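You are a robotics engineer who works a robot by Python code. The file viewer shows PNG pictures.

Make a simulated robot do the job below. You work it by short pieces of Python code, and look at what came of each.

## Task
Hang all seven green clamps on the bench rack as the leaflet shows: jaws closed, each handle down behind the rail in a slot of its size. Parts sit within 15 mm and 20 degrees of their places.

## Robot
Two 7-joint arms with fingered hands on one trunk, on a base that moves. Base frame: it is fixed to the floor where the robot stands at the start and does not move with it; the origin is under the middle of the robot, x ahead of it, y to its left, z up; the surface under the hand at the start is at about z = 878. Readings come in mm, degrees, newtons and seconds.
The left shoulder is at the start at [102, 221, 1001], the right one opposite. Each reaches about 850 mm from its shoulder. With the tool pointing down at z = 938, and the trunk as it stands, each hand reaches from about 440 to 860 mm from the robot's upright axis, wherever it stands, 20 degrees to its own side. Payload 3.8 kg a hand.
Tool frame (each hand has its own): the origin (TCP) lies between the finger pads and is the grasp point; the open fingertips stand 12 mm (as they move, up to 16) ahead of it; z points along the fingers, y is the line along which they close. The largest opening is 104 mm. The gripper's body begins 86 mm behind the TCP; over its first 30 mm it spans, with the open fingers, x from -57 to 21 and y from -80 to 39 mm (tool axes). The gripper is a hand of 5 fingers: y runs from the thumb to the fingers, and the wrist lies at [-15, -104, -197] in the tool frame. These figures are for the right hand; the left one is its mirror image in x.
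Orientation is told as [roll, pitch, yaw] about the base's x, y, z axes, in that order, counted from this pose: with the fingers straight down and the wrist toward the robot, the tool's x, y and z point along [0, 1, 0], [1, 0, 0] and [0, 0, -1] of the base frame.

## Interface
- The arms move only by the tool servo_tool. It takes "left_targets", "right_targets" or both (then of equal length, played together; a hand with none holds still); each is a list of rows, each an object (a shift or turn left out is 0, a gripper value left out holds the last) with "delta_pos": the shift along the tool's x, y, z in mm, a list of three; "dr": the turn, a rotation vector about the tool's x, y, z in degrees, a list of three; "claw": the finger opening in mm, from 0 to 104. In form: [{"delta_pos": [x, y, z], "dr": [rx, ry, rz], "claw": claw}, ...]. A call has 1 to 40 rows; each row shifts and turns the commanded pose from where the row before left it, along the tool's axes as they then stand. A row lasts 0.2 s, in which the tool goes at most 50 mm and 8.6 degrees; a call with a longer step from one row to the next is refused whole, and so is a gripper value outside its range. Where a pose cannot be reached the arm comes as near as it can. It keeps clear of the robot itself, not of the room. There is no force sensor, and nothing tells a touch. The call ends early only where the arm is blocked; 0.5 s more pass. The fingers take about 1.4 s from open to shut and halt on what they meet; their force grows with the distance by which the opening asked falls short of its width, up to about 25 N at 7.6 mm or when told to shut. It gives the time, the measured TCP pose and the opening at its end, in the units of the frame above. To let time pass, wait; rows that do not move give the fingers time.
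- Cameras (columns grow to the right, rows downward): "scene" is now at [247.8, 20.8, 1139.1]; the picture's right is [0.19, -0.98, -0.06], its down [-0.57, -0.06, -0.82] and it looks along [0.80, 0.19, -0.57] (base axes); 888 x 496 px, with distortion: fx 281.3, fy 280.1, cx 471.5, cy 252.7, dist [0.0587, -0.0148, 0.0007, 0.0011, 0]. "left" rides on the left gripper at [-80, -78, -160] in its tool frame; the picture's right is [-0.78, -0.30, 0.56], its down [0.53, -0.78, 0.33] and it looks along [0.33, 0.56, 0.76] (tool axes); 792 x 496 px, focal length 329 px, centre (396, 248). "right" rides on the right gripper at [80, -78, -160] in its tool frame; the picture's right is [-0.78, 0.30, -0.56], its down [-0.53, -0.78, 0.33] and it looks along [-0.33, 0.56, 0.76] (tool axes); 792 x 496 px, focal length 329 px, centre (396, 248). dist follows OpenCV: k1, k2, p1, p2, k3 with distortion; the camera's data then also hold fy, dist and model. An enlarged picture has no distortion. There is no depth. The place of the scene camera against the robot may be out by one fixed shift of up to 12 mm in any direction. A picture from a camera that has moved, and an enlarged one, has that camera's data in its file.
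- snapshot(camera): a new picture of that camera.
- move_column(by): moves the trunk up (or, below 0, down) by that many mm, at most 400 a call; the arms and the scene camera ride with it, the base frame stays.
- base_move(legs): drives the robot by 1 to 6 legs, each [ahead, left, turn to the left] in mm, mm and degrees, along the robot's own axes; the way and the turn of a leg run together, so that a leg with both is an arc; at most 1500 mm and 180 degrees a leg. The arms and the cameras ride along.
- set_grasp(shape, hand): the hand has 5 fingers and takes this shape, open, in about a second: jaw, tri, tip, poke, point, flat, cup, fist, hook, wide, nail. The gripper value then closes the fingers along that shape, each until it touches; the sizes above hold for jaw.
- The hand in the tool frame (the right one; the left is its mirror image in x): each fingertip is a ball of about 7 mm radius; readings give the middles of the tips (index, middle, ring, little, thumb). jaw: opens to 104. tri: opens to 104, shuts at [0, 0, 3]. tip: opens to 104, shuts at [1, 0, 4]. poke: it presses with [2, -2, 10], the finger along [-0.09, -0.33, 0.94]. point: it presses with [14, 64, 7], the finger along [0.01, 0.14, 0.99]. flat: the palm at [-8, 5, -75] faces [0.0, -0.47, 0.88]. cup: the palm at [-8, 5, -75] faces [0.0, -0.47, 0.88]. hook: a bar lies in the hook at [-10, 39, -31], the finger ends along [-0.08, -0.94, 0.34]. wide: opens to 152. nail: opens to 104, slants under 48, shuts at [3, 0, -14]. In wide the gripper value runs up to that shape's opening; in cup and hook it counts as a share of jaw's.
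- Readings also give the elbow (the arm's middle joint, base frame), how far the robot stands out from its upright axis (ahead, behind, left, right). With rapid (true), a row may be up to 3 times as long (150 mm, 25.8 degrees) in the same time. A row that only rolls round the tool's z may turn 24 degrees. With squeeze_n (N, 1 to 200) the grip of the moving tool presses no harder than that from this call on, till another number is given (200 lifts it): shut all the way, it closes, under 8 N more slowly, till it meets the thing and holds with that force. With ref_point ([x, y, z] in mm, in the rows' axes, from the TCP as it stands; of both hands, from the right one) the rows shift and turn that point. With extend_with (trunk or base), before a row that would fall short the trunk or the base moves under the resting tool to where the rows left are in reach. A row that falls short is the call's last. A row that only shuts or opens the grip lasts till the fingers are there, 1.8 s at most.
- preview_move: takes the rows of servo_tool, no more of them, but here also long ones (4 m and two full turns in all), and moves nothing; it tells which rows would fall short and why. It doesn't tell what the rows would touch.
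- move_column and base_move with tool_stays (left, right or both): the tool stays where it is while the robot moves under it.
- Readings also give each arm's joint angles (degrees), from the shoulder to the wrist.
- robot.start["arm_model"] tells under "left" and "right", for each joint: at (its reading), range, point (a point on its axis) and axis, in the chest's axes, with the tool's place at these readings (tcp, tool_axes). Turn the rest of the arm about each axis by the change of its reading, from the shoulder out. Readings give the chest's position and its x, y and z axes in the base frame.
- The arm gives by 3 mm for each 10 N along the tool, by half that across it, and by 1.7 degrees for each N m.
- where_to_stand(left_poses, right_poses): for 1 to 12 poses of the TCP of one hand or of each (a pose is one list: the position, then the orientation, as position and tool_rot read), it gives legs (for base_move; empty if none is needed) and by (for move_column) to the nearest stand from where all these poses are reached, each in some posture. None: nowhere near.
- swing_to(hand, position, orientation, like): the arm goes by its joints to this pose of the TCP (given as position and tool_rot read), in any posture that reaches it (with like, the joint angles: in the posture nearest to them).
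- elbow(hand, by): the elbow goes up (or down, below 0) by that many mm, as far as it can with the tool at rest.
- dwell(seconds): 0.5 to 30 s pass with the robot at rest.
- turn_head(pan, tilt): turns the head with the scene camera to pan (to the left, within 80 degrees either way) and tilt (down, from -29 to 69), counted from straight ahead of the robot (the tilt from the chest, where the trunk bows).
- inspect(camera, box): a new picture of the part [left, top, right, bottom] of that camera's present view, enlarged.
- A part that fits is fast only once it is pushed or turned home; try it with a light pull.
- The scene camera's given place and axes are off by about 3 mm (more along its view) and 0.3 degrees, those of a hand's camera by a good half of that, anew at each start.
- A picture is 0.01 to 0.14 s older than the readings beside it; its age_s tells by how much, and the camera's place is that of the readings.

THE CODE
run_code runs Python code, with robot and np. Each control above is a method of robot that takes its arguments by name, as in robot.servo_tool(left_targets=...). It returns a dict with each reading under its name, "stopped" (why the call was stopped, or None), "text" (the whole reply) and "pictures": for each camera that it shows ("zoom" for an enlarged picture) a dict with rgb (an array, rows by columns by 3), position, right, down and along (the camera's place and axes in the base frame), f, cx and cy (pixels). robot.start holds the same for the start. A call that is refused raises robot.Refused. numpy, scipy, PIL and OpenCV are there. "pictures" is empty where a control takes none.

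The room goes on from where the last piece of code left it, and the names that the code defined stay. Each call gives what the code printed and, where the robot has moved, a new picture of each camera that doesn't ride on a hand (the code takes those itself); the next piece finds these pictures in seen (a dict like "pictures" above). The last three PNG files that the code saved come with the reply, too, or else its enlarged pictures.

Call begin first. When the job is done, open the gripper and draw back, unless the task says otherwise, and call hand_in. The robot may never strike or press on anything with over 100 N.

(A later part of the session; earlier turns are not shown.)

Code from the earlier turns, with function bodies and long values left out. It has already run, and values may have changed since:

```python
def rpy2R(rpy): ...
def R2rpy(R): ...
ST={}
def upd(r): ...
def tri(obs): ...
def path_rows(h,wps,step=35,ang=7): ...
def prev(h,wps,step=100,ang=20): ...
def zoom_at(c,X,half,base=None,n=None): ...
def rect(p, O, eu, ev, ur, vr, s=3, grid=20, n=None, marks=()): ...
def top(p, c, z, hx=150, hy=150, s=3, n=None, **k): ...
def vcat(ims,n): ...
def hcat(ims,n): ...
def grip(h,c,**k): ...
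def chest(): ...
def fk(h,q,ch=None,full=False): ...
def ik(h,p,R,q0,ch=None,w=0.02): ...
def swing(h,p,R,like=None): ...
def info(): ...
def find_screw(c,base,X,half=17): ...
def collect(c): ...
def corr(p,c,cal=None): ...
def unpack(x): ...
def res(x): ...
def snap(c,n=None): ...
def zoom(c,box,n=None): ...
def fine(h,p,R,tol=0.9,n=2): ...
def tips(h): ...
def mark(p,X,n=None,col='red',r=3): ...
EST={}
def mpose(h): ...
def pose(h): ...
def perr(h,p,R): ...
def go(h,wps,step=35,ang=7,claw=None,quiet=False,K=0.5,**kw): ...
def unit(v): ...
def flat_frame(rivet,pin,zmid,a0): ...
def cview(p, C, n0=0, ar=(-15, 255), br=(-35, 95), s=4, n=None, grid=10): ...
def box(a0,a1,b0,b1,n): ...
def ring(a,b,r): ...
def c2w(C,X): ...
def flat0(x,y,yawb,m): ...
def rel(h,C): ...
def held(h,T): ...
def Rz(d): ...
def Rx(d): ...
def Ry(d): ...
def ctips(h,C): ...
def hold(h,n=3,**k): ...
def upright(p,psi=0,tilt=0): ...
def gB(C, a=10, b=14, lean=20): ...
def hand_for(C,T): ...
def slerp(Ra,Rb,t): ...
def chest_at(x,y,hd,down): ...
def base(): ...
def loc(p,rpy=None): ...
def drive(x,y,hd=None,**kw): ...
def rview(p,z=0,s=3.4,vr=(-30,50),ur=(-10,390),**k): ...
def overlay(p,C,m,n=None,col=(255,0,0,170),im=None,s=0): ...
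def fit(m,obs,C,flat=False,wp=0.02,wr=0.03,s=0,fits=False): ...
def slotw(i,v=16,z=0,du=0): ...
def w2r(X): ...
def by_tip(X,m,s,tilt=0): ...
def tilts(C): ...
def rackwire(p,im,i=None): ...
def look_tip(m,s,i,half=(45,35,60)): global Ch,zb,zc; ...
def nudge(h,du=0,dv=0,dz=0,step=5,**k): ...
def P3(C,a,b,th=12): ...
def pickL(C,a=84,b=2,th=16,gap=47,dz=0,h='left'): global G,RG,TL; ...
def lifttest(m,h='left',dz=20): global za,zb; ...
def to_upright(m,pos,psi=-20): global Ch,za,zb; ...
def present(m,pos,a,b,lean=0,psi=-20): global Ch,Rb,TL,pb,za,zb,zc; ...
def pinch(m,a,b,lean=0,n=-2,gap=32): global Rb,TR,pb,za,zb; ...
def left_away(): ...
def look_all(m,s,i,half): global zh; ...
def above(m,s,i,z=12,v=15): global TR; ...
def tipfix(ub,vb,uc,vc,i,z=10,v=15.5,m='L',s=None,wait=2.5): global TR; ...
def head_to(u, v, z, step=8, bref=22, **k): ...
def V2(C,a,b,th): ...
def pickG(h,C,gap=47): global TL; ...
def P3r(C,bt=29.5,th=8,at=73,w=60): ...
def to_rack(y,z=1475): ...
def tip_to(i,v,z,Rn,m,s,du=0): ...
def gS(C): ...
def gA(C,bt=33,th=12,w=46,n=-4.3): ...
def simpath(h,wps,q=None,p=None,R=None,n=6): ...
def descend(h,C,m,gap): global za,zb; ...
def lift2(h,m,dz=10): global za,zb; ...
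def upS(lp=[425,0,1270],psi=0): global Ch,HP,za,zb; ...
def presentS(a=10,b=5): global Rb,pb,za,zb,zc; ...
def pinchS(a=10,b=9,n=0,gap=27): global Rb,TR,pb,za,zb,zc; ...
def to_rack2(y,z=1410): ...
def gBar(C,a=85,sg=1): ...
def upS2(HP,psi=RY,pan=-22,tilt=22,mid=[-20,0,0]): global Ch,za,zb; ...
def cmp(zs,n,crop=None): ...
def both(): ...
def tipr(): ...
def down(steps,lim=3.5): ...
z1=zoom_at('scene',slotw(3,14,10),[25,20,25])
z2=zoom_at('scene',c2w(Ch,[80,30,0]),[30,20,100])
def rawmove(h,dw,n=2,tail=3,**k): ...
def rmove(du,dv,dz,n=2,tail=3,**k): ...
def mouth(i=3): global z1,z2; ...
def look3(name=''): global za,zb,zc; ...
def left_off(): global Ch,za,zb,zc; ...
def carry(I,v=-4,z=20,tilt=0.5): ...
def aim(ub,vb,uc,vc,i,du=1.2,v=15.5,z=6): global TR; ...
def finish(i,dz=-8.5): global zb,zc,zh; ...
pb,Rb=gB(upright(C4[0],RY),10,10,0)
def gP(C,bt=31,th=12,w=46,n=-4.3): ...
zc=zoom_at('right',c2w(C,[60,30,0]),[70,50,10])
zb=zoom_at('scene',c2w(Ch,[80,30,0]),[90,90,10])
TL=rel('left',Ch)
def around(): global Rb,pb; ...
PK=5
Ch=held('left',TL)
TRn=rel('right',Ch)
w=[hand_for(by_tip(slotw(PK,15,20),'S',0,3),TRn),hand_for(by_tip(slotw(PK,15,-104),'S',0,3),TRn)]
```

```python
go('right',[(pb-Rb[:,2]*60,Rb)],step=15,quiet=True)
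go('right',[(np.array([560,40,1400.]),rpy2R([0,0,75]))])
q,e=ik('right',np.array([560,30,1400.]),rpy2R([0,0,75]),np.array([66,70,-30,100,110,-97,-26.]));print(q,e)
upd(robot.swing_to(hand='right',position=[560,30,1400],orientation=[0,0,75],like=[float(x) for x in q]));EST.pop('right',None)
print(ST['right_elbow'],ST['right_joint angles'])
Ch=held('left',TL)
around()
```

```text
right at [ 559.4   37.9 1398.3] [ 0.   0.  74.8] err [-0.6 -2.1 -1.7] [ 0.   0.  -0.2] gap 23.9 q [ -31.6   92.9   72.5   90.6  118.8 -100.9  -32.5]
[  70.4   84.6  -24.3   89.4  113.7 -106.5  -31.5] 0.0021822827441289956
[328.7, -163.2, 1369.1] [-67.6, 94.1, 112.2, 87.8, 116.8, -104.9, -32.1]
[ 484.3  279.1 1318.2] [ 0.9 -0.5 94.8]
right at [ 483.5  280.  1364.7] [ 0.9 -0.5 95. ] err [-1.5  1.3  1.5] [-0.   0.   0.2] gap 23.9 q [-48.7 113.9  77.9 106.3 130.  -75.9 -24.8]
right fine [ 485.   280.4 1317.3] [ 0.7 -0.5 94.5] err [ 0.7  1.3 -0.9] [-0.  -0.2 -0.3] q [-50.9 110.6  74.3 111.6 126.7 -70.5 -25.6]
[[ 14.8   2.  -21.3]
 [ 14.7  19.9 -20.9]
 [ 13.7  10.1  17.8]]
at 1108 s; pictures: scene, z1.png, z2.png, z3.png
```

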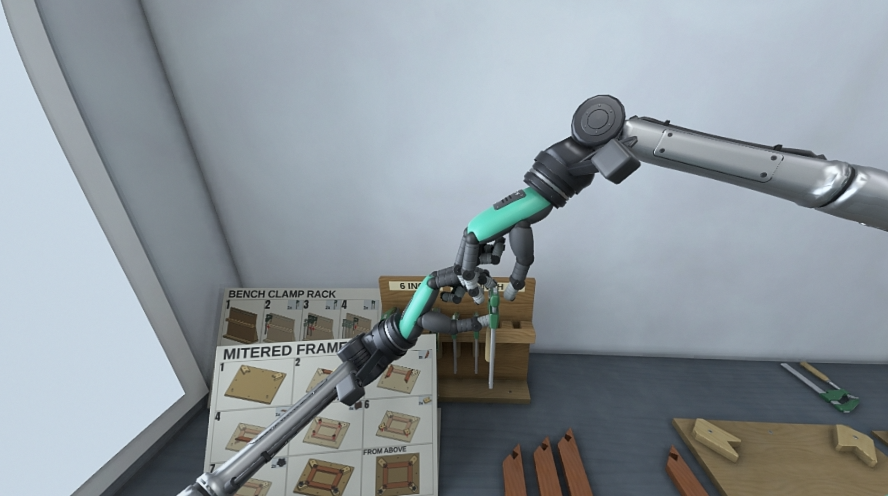

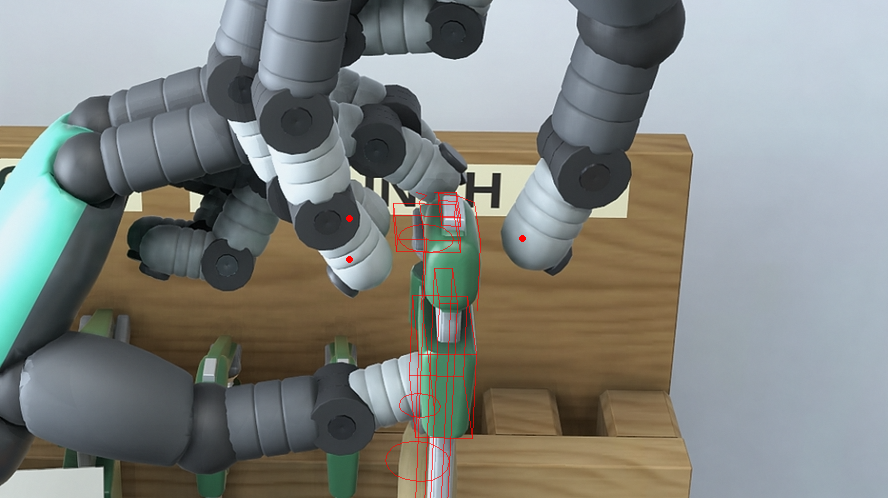

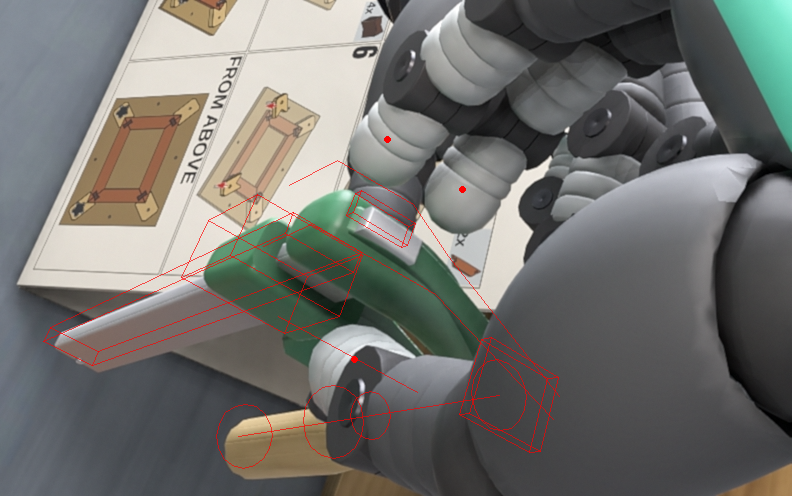

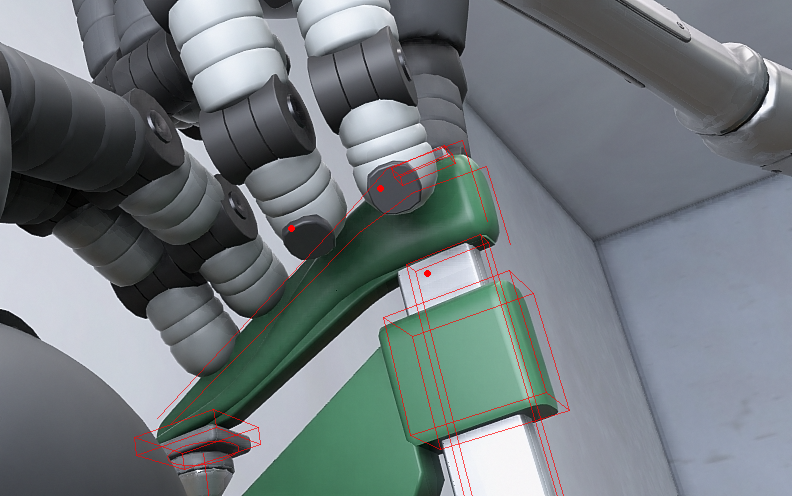

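```python
rmove(0.7,0,0.5,n=1,tail=1)
grip('right',0,squeeze_n=10);hold('right',5);print(ST['right_finger_gap'],ST['right_fingertips'],ctips('right',Ch)[[0,1,4]])
TR=rel('right',Ch)
za=zoom_at('left',c2w(Ch,[15,15,0]),[35,10,35]);overlay(za,Ch,'S','z3.png')
A0=both()
grip('left',48);hold('left',3);grip('left',60);hold('left',3)
A1=both();upd(robot.dwell(seconds=2));A2=both()
print(ST['right_finger_gap'],ST['right_fingertips'])
cmp([A0[0],A1[0],A2[0]],'z1.png',(270,0,620,496));cmp([A0[1],A1[1],A2[1]],'z2.png',(230,0,730,496))
```

```text
right gap 5.5 [[9.1, 8.6, 4.7], [-8.3, 9.1, 4.2], [-24.6, -7.1, -60.2], [-35.9, -7.7, -66.2], [-0.6, -12.6, 2.7]]
5.2 [[9.1, 8.6, 4.7], [-8.3, 9.1, 4.2], [-24.5, -4.3, -66.3], [-36.7, -6.3, -70.6], [-0.6, -12.6, 2.7]] [[13.6  2.1 -9.3]
 [13.  19.5 -9.7]
 [11.6 11.7 12. ]]
left gap 50.4 [[-7.6, 30.9, 4.0], [7.7, 32.3, 4.0], [24.9, -6.6, -59.5], [37.6, -7.3, -65.6], [0.0, -34.3, 2.7]]
left gap 60.5 [[-9.2, 37.5, 4.8], [8.8, 36.7, 3.9], [24.8, -6.6, -55.2], [35.9, -8.2, -62.3], [-0.5, -37.8, 3.3]]
5.3 [[9.1, 8.6, 4.7], [-8.3, 9.1, 4.2], [-24.5, -4.3, -66.3], [-36.7, -6.3, -70.6], [-0.6, -12.6, 2.7]]
at 1118 s; pictures: scene, z3.png, z1.png, z2.png
```

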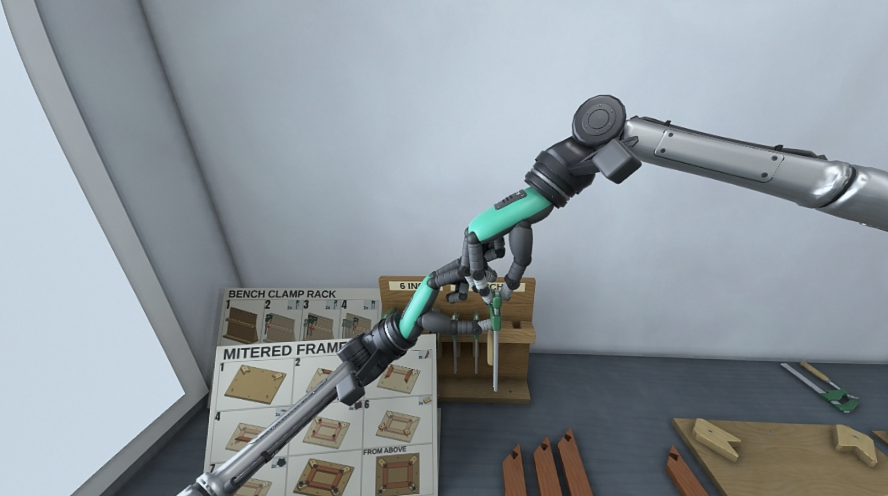

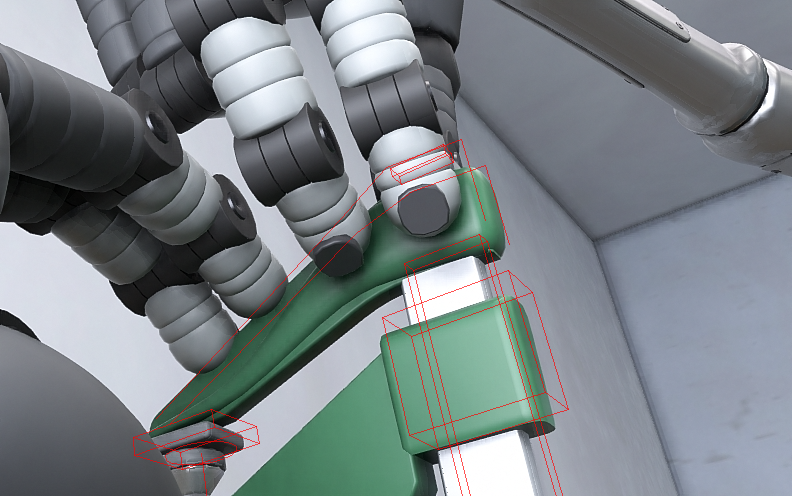

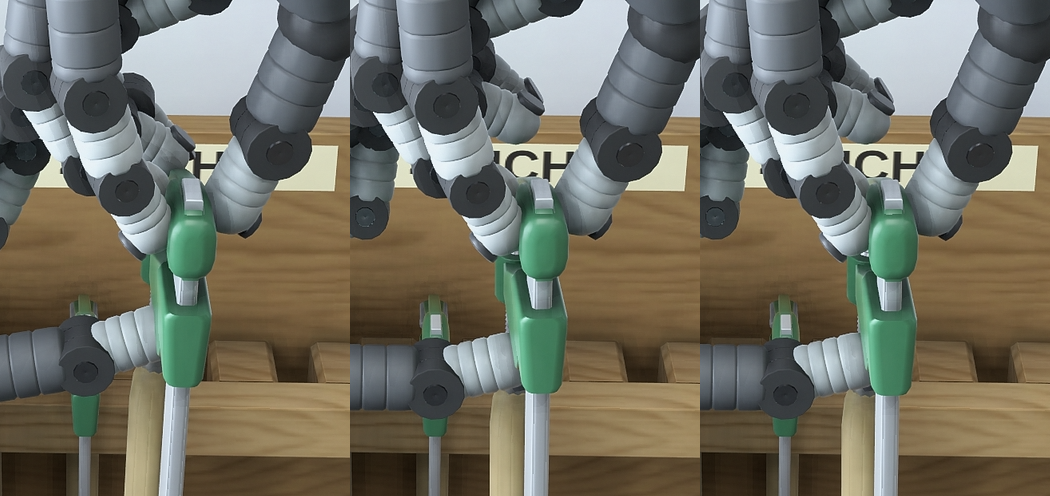

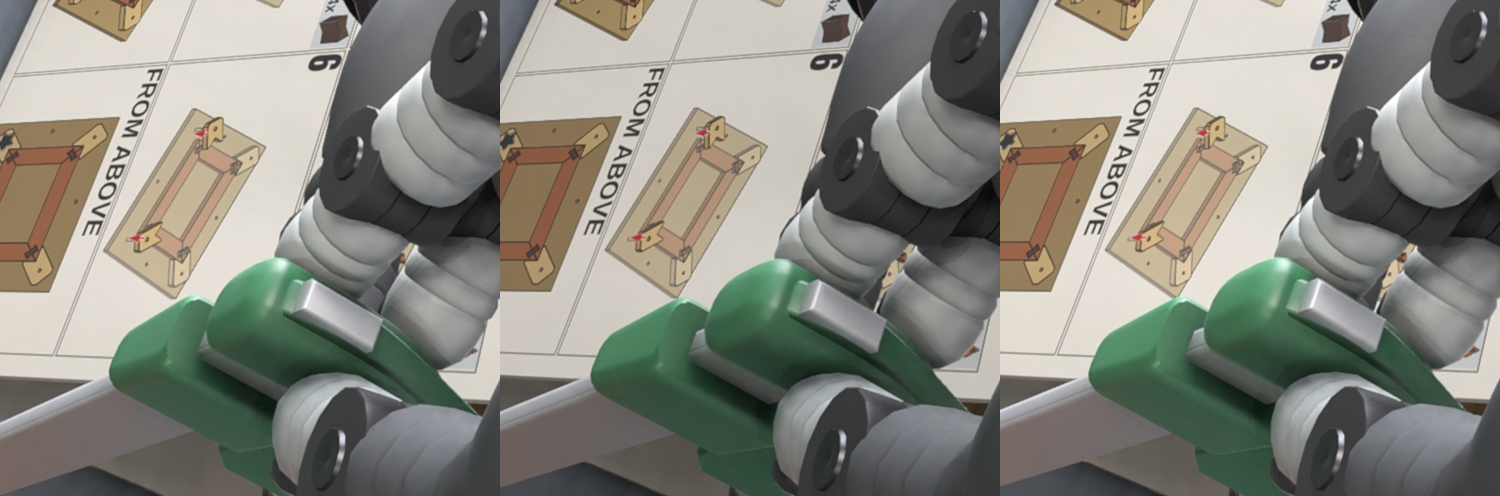

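```python
left_off()
```

```text
left at [ 488.2  418.3 1284.7] [-90.8 -78.1   4. ] err [ 0.5  1.8 -1.4] [-0.   0.1 -0.2] gap 60.5 q [ 54.7  20.2 -59.   66.1   1.5  72.1  91.4]
5.3 [[9.1, 8.6, 4.7], [-8.3, 9.1, 4.2], [-24.5, -4.3, -66.3], [-36.7, -6.3, -70.6], [-0.6, -12.6, 2.7]]
at 1122 s; pictures: scene, z1.png, z2.png, z3.png
```

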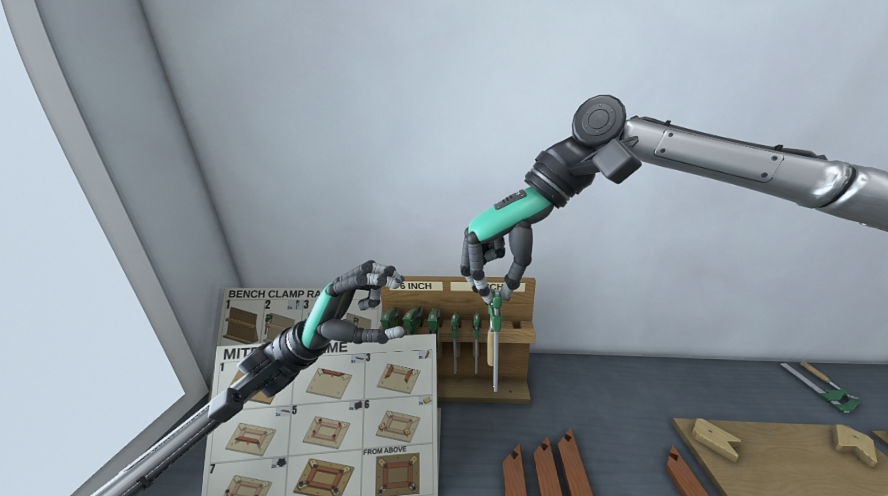

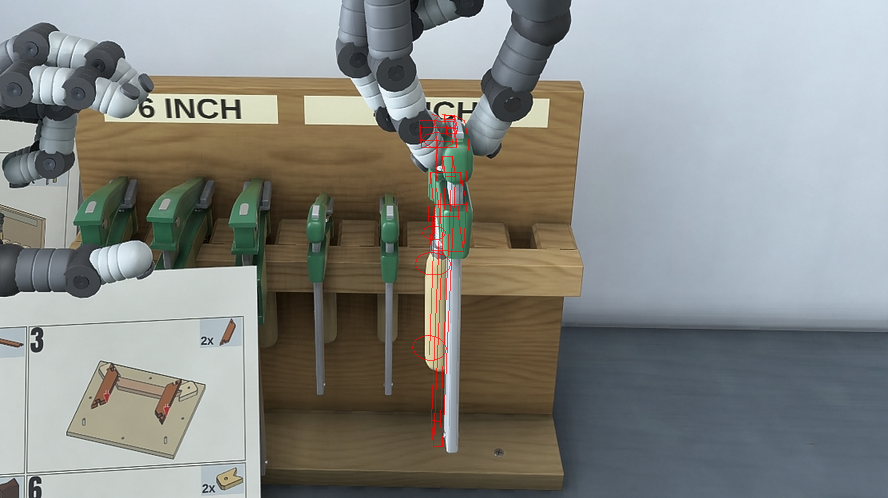

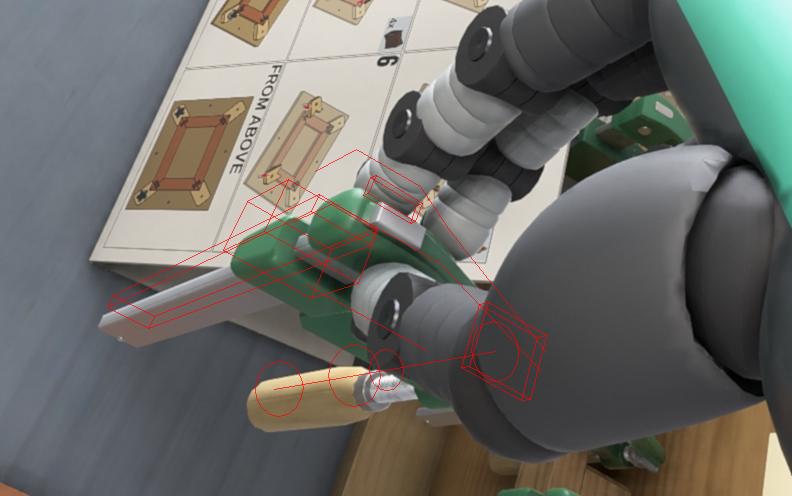

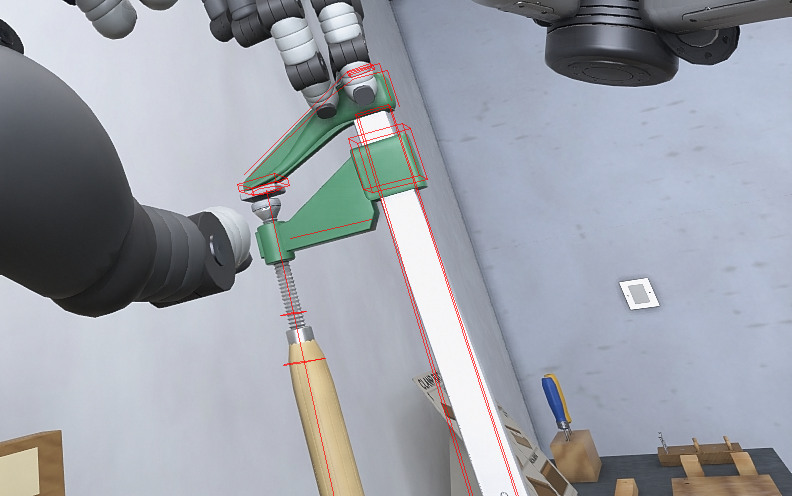

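```python
Ch,sS=fit('S',[(zb,'top',457,129),(zb,'bem',452,451),(zb,'bolm',456,257),(zb,'tip',435,366),(zb,'fer',438,252),(zc,'top',401,224),(zc,'tip',266,407),(zc,'fer',367,390),(zc,'pin2',120,338),(za,'fer',300,336),(za,'bol',418,186),(za,'bil',368,198),(za,'pin',505,495)],Ch,fits=True,wp=.01,wr=.01)
TR=rel('right',Ch);print(sS,tilts(Ch),ctips('right',Ch)[[0,1,4]])
carry(PK)
```

```text
fit resid [1.7 0.8 1.3 2.1 2.2 1.2 2.5 1.7 1.2 0.5 1.1 1.6 2.3] change [ 3.  -2.4 -2.9 -1.2  1.3  1.6  1.6]
1.557915551492462 [-3.  -0.7 -2.2] [[ 10.6  -0.1 -12.2]
 [  9.6  17.2 -12.2]
 [  8.8   8.9   9.3]]
[ 677.7  265.1 1254.8] [-2.  -1.2 91.7]
right at [ 677.3  265.8 1255.1] [-2.  -1.6 91.9] err [-0.4  0.7  0.3] [0.4 0.  0.2] gap 5.3 q [-60.4 127.8  60.8  70.  139.  -66.9 -58.6]
5.3 [[11.0, 7.9, 4.1], [-8.3, 9.1, 4.2], [-24.5, -4.3, -66.3], [-36.7, -6.3, -70.6], [0.8, -13.2, 3.5]]
model tip [285.8  -4.3  20.3]
at 1129 s; pictures: scene, z1.png, z2.png
```

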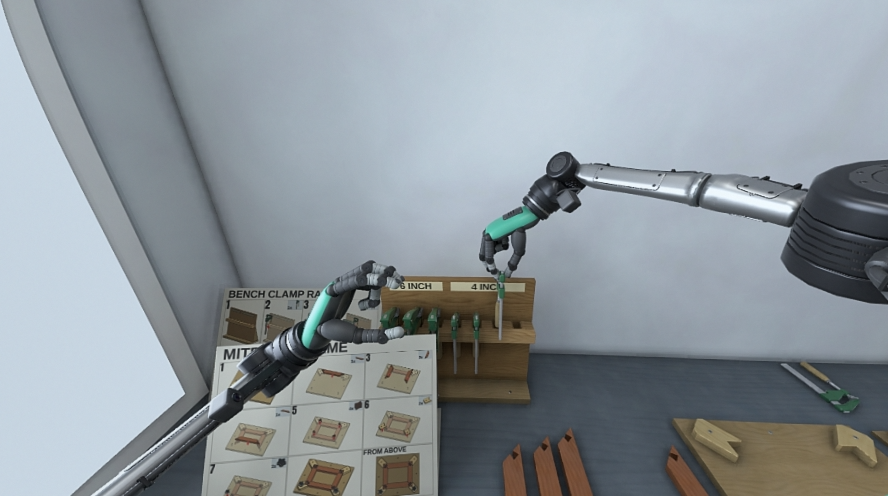

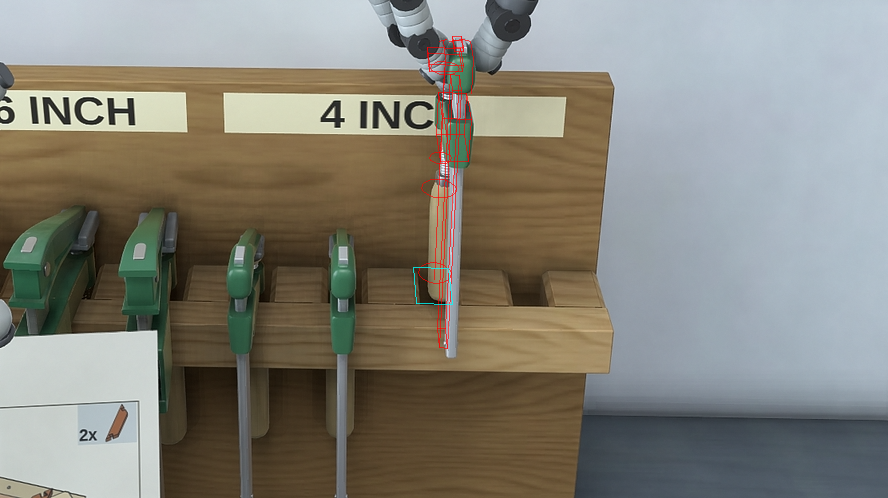

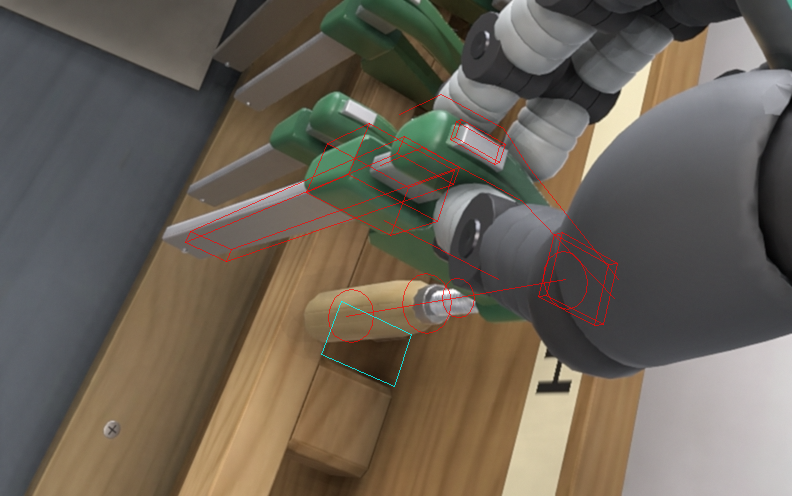

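```python
Ch,sS=fit('S',[(zb,'top',459,44),(zb,'bem',451,356),(zb,'bolm',459,166),(zb,'tip',442,296),(zb,'fer',444,180),(zc,'top',482,145),(zc,'tip',325,318),(zc,'fer',428,303),(zc,'pin2',184,250)],Ch,s=sS,fits=True,wp=.03,wr=.01)
TR=rel('right',Ch);print(sS,tilts(Ch),tipr(),ctips('right',Ch)[[0,1,4]])
t1=hand_for(by_tip(slotw(PK,14,8,1.2),'S',sS,0.5),TR);print(t1[0]-pose('right')[0],R2rpy(t1[1]))
go('right',[t1],step=2.5,ang=0.6);hold('right',4);print(tipr(),ST['right_fingertips'])
a,b=mouth(PK);a.save('z1.png');b.save('z2.png')
```

```text
fit resid [0.2 1.  1.7 0.8 0.5 1.  1.5 0.2 1.5] change [ 0.1 -0.6 -1.1 -0.9  2.2 -0.1  3.2]
4.759694587038024 [-0.1 -0.5 -1.7] [288.7 -10.9  13.8] [[  9.   -1.6 -11.9]
 [  7.8  17.7 -12.6]
 [  8.4   7.9   9.5]]
[18.3  1.  -7.4] [-4.2 -2.  91.9]
right at [ 696.5  266.7 1246.7] [-4.3 -1.7 92. ] err [ 0.7  0.2 -0.8] [-0.3 -0.1  0.1] gap 5.3 q [-62.6 129.4  61.3  66.3 139.3 -65.8 -62. ]
[288.8  15.    7.4] [[11.0, 7.9, 4.1], [-8.3, 9.1, 4.2], [-24.5, -4.3, -66.3], [-36.7, -6.3, -70.6], [0.8, -13.2, 3.5]]
at 1132 s; pictures: scene, z1.png, z2.png
```

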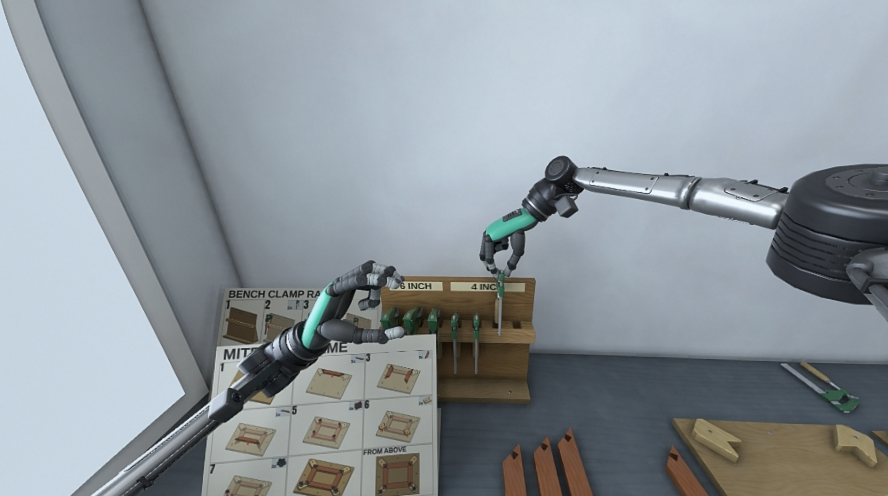

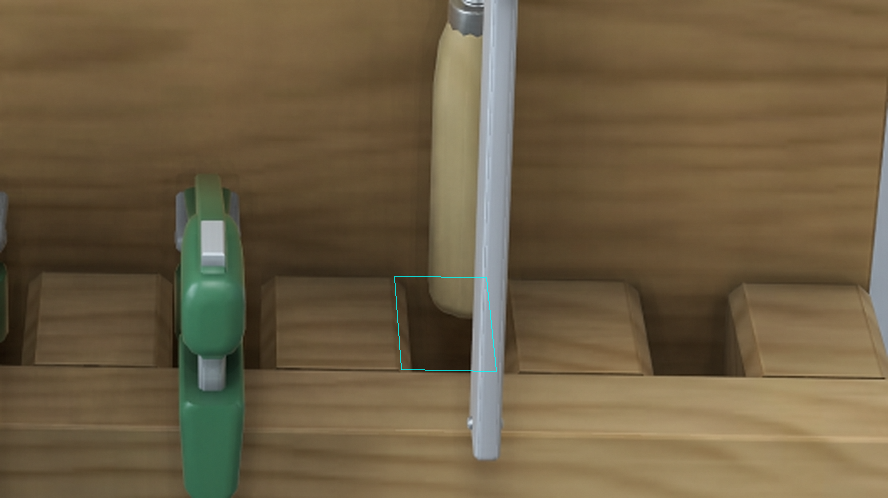

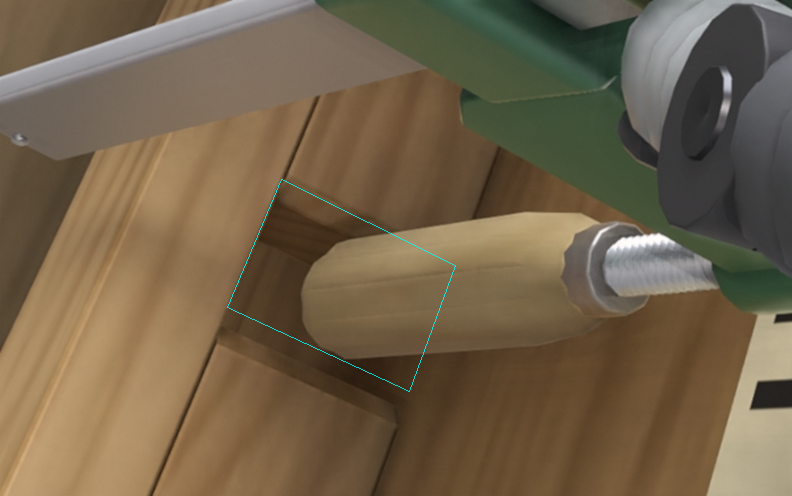

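```python
X,e=tri([(z1,465,303),(z2,350,300)]);print(w2r(X),e)
rmove(-1.8,0,-1,n=2,tail=2);z0=mpose('right')[0].copy()
rmove(0,0.5,-12,n=5,tail=3);print(mpose('right')[0]-z0,ST['right_fingertips'])
a,b=mouth(PK);a.save('z1.png');b.save('z2.png')
```

```text
[290.2  14.6   6.4] [0.4, 0.4]
[ -1.2  -0.9 -11.9] [[10.5, 9.0, 3.5], [-8.3, 9.1, 4.2], [-24.5, -4.3, -66.3], [-36.7, -6.3, -70.6], [0.3, -11.9, 2.8]]
at 1135 s; pictures: scene, z1.png, z2.png
```

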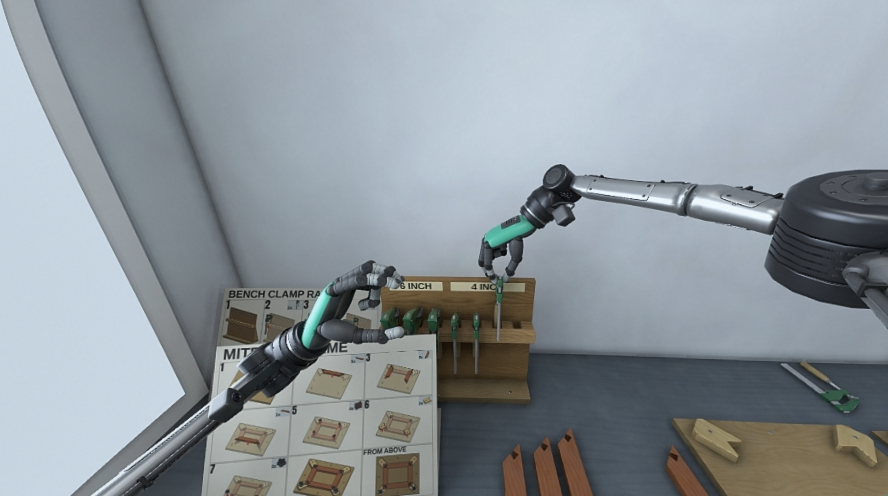

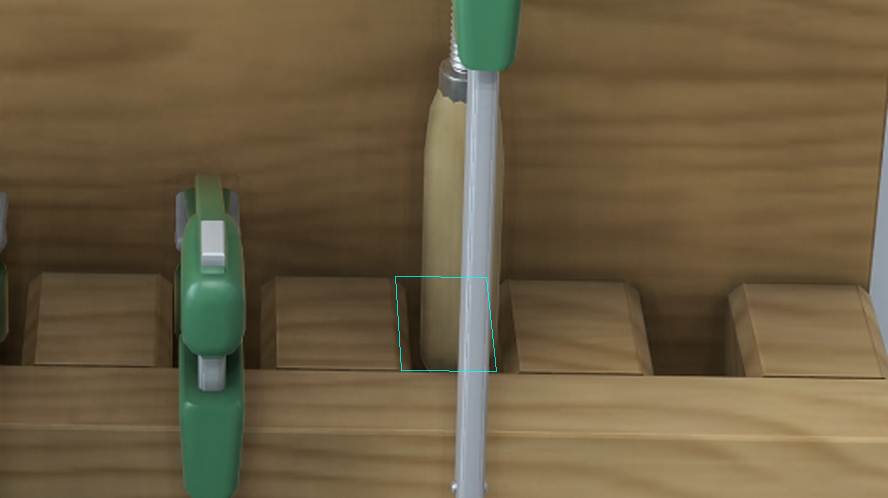

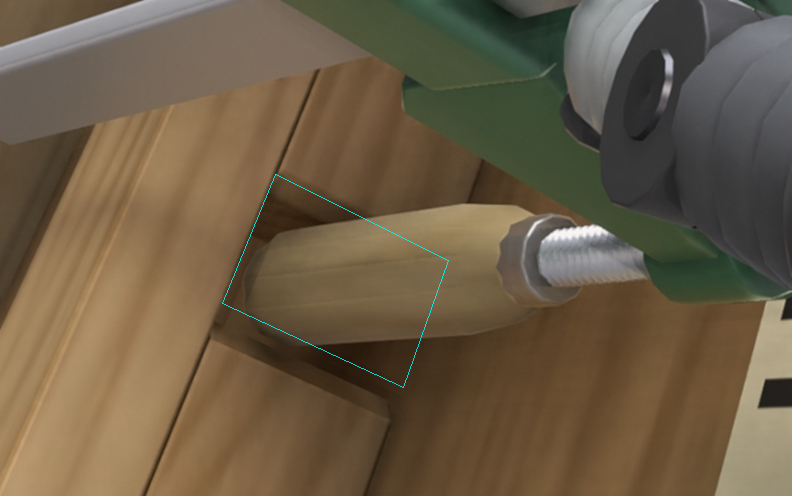

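```python
def lower(i,du=1.5):
    global Ch,zb,zc
    z0=mpose('right')[0].copy();rmove(-0.3,0,-14,n=4,tail=3);d=mpose('right')[0]-z0;print(d,ST['right_fingertips'])
    if d[2]<-11.5:
        r=w2r(held('right',TR)[0]);print(r)
        nudge('right',38.4+49.65*i+du-r[0],-42.5-r[1],-25,step=4)
        r=w2r(held('right',TR)[0]);nudge('right',38.4+49.65*i+du-r[0],-43-r[1],75-r[2],step=6)
    Ch=held('right',TR);print(w2r(Ch[0]),ST['right_fingertips'])
    zb=zoom_at('scene',slotw(i,-10,0),[60,30,100]);overlay(zb,Ch,'S','z1.png',s=sS)
    zc=zoom_at('right',slotw(i,-10,20),[50,30,60]);overlay(zc,Ch,'S','z2.png',s=sS)
lower(PK)
```

```text
[  0.9   1.1 -14.4] [[10.5, 9.0, 3.5], [-8.3, 9.1, 4.2], [-24.5, -4.3, -66.3], [-36.7, -6.3, -70.6], [0.3, -11.9, 2.8]]
[286.5 -43.6 148.1]
right at [ 697.7  266.  1191.9] [-4.2 -1.7 91.9] err [-0.1 -0.3 -1.5] [-0.1  0.1  0. ] gap 3.6 q [-66.4 128.8  58.4  68.2 141.  -59.7 -65.5]
right at [ 697.8  268.6 1147.5] [-4.2 -1.7 91.9] err [0.5 2.2 1.5] [-0.1  0.   0. ] gap 3.6 q [-67.7 130.3  51.6  68.8 147.  -53.5 -70.8]
[285.8 -42.3  77.2] [[9.1, 9.7, 4.5], [-8.3, 9.1, 4.2], [-24.5, -4.3, -66.3], [-36.7, -6.3, -70.6], [0.9, -11.8, 3.1]]
at 1141 s; pictures: scene, z1.png, z2.png
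```

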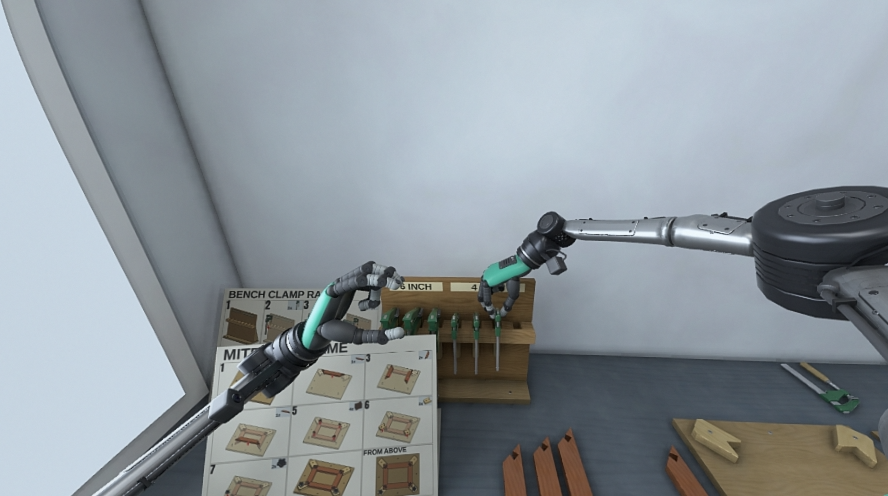

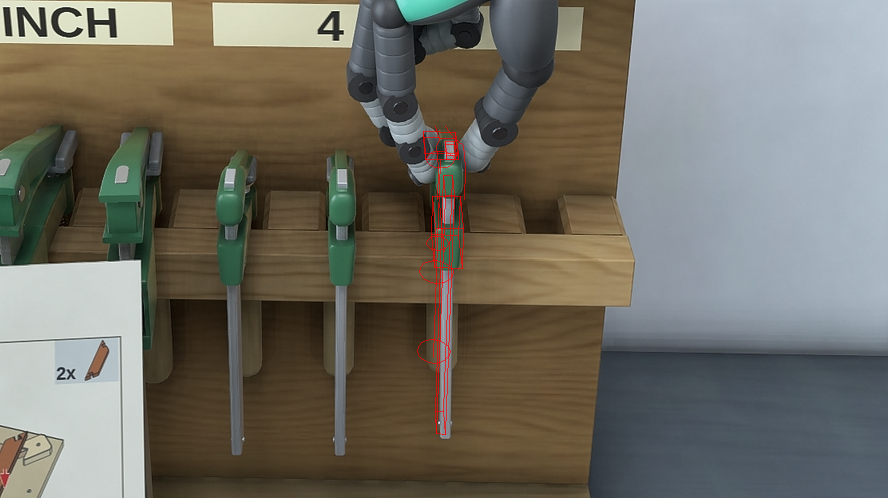

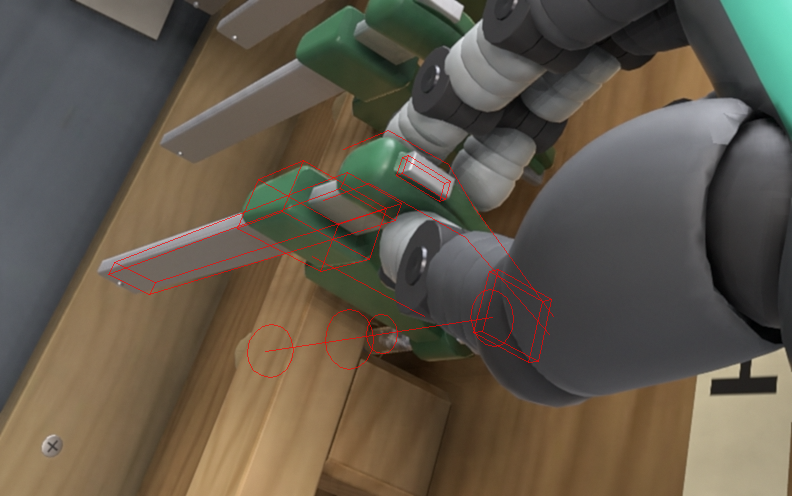

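```python
rmove(0.5,0,-8,n=3,tail=1)
finish(PK,dz=-7.5)
```

```text
[-1.3 -0.1 -7.9] [[9.1, 7.1, 4.4], [-8.3, 9.1, 4.2], [-24.5, -4.3, -66.3], [-36.7, -6.3, -70.6], [-0.1, -11.7, 3.0]]
right gap 21.3 [[8.5, 16.9, 4.5], [-8.1, 16.6, 4.5], [-24.8, -6.9, -57.4], [-36.6, -7.8, -62.7], [0.4, -17.8, 2.8]]
right at [ 609.7   92.5 1227.5] [-29.5  -0.1  84.8] err [-0.3  0.7  2.5] [ 0.1  0.5 -0.2] gap 20.6 q [-17.4  67.5  41.2 118.6  87.8 -73.4 -52.7]
at 1150 s; pictures: scene, z1.png, z2.png, z3.png
```

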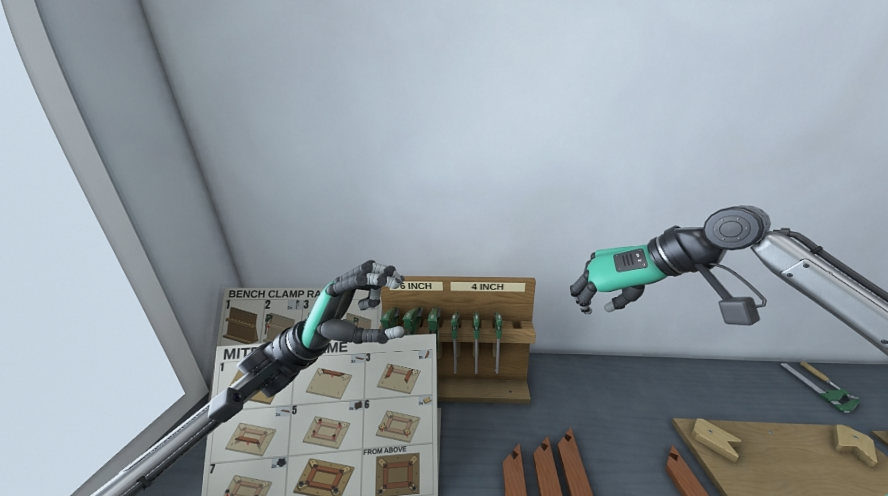

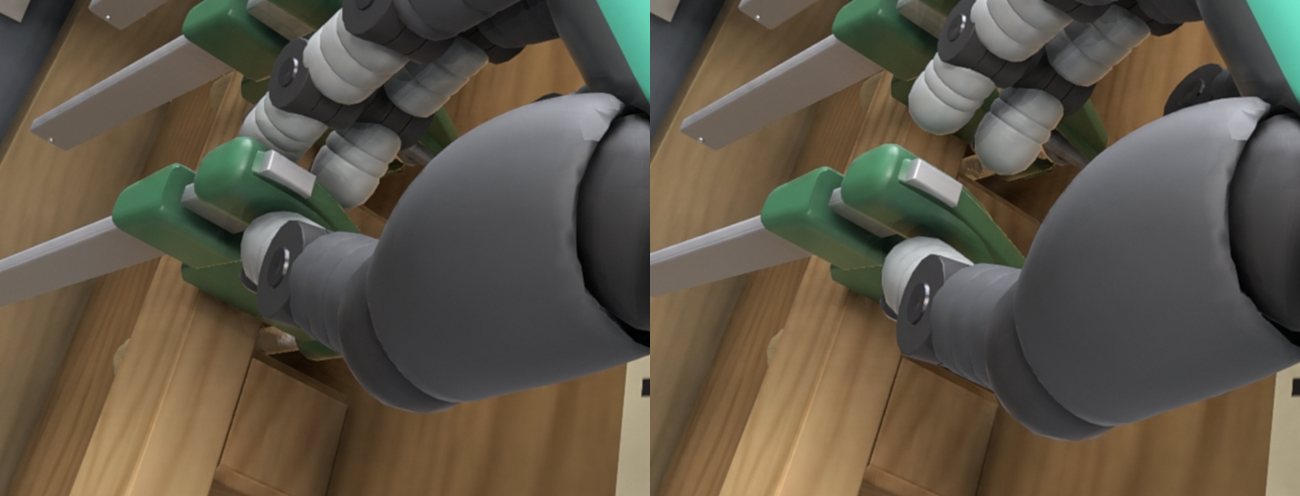

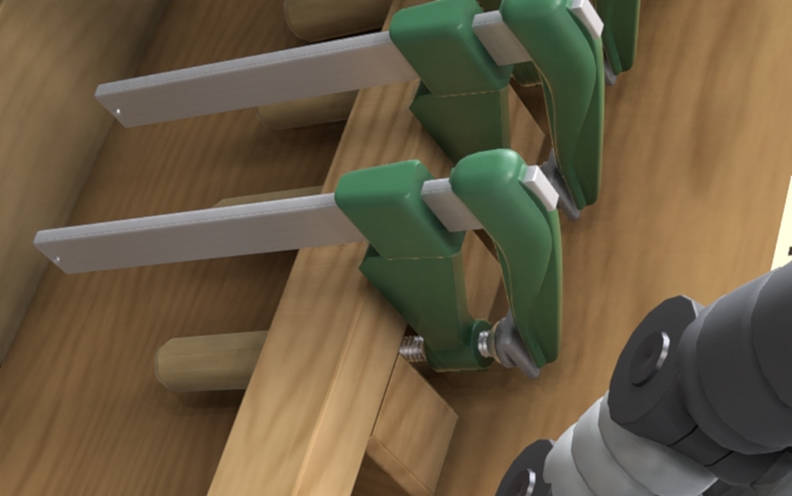

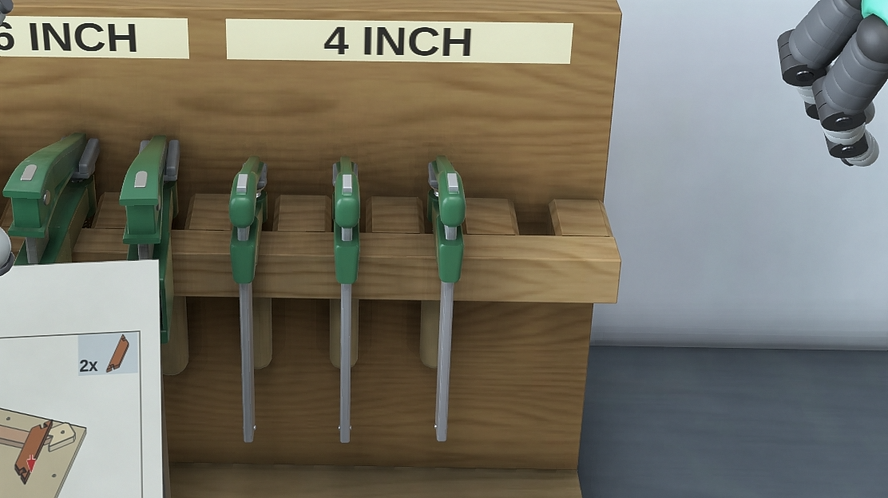

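```python
p,R=pose('left')
go('left',[(p+[-70,30,60],R)])
go('right',[(np.array([520,60,1290.]),rpy2R([0,0,70]))])
print(ST['left_elbow'],ST['right_elbow'],ST['stands out'])
drive(30,120,None);drive(35,-375,None);drive(60,-375,None)
upd(robot.turn_head(pan=-40,tilt=42))
C=flat0(755,-580,-90,'S')
z=zoom_at('scene',c2w(C,[80,30,0]),[110,110,10]);overlay(z,C,'S','z1.png')
```

```text
left at [ 421.3  446.5 1347. ] [-90.8 -78.    4.1] err [ 3.4 -0.9  1.6] [-0.   0.1  0. ] gap 60.5 q [ 51.6  36.  -54.2  89.5   5.4  63.2  95.9]
right at [ 518.1   61.2 1290.8] [ 0.1  0.  70.2] err [-1.9  1.2  0.8] [0.  0.1 0.2] gap 20.6 q [-13.3  70.8  52.4 115.3 104.9 -98.2 -22.6]
[79.9, 700.5, 1205.7] [290.1, -176.0, 1271.9] [533.0, 368.0, 453.0, 567.0]
base [33.6, 114.8, 26.3] [532.0, 376.0, 452.0, 569.0]
base [32.9, -371.5, 26.2] [533.0, 359.0, 452.0, 568.0]
base [61.9, -377.0, 25.9] [535.0, 343.0, 452.0, 568.0]
at 1163 s; pictures: scene, z1.png
```

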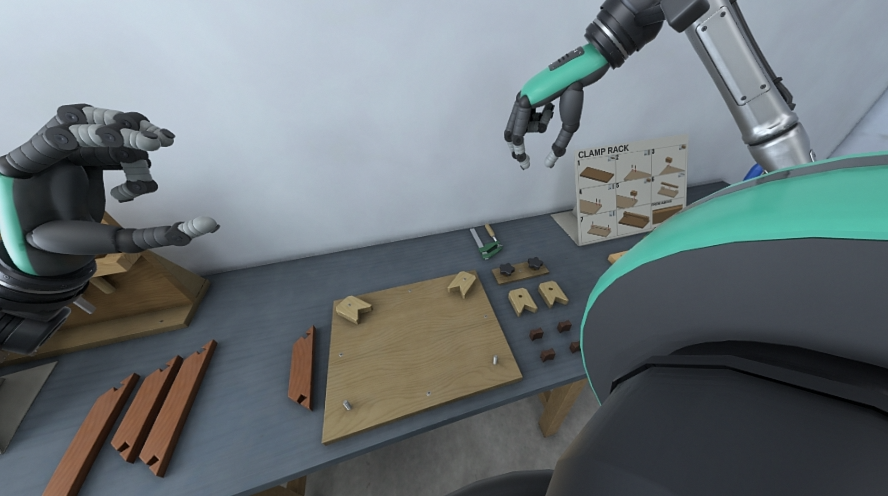

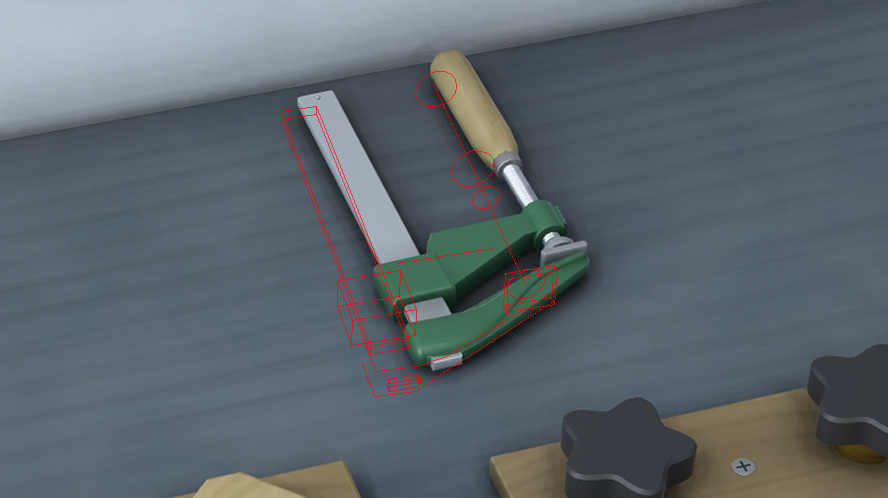

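```python
C=fit('S',[(z,'pin',317,97),(z,'beo',297,97),(z,'bei',332,91),(z,'bto',431,362),(z,'bti',461,355),(z,'tip',448,63),(z,'fer',508,162)],C,flat=True)
G,RG=gP(C,bt=32.5);print(C[0],G,R2rpy(RG))
wp=[(np.array([680,-610,1150.]),slerp(pose('right')[1],RG,.6)),(G+[-10,0,90],RG)]
simpath('right',wp+[(G,RG)]);prev('right',wp+[(G,RG)]);print(ST['trunk travel left (down, up)'])
top(snap('scene'),[620,-520],878,hx=330,hy=330,s=1.3,n='z1.png');
```

```text
fit resid [0.5 0.4 0.6 1.2 0.8 1.1 2.6] change [  8.9 -17.8   3.2   0.    0.    0.    0. ]
[ 763.9 -597.8  868.3] [ 806.5 -632.7  872.6] [ 0.   0.  15.2]
[-19.   81.2  25.8  98.3  87.  -60.7  -7.3] 0.0 elbow [ 310.3 -825.3 1308.7]
[-63.  130.6   3.   73.1 161.   -1.5 -21.6] 33.0 elbow [ 431.6 -688.1 1407.3]
[-63.  129.   -0.   80.2 155.4   7.9 -17. ] 104.8 elbow [ 428.4 -696.6 1403.9]
every row is in reach
right fingertips at the last pose, as now bent (base frame): [[822.0, -618.0, 868.0], [826.0, -635.0, 868.0], [808.0, -658.0, 927.0], [809.0, -669.0, 934.0], [790.0, -636.0, 869.0]]
[-418.0, 39.0]
at 1163 s; pictures: scene, z1.png
```

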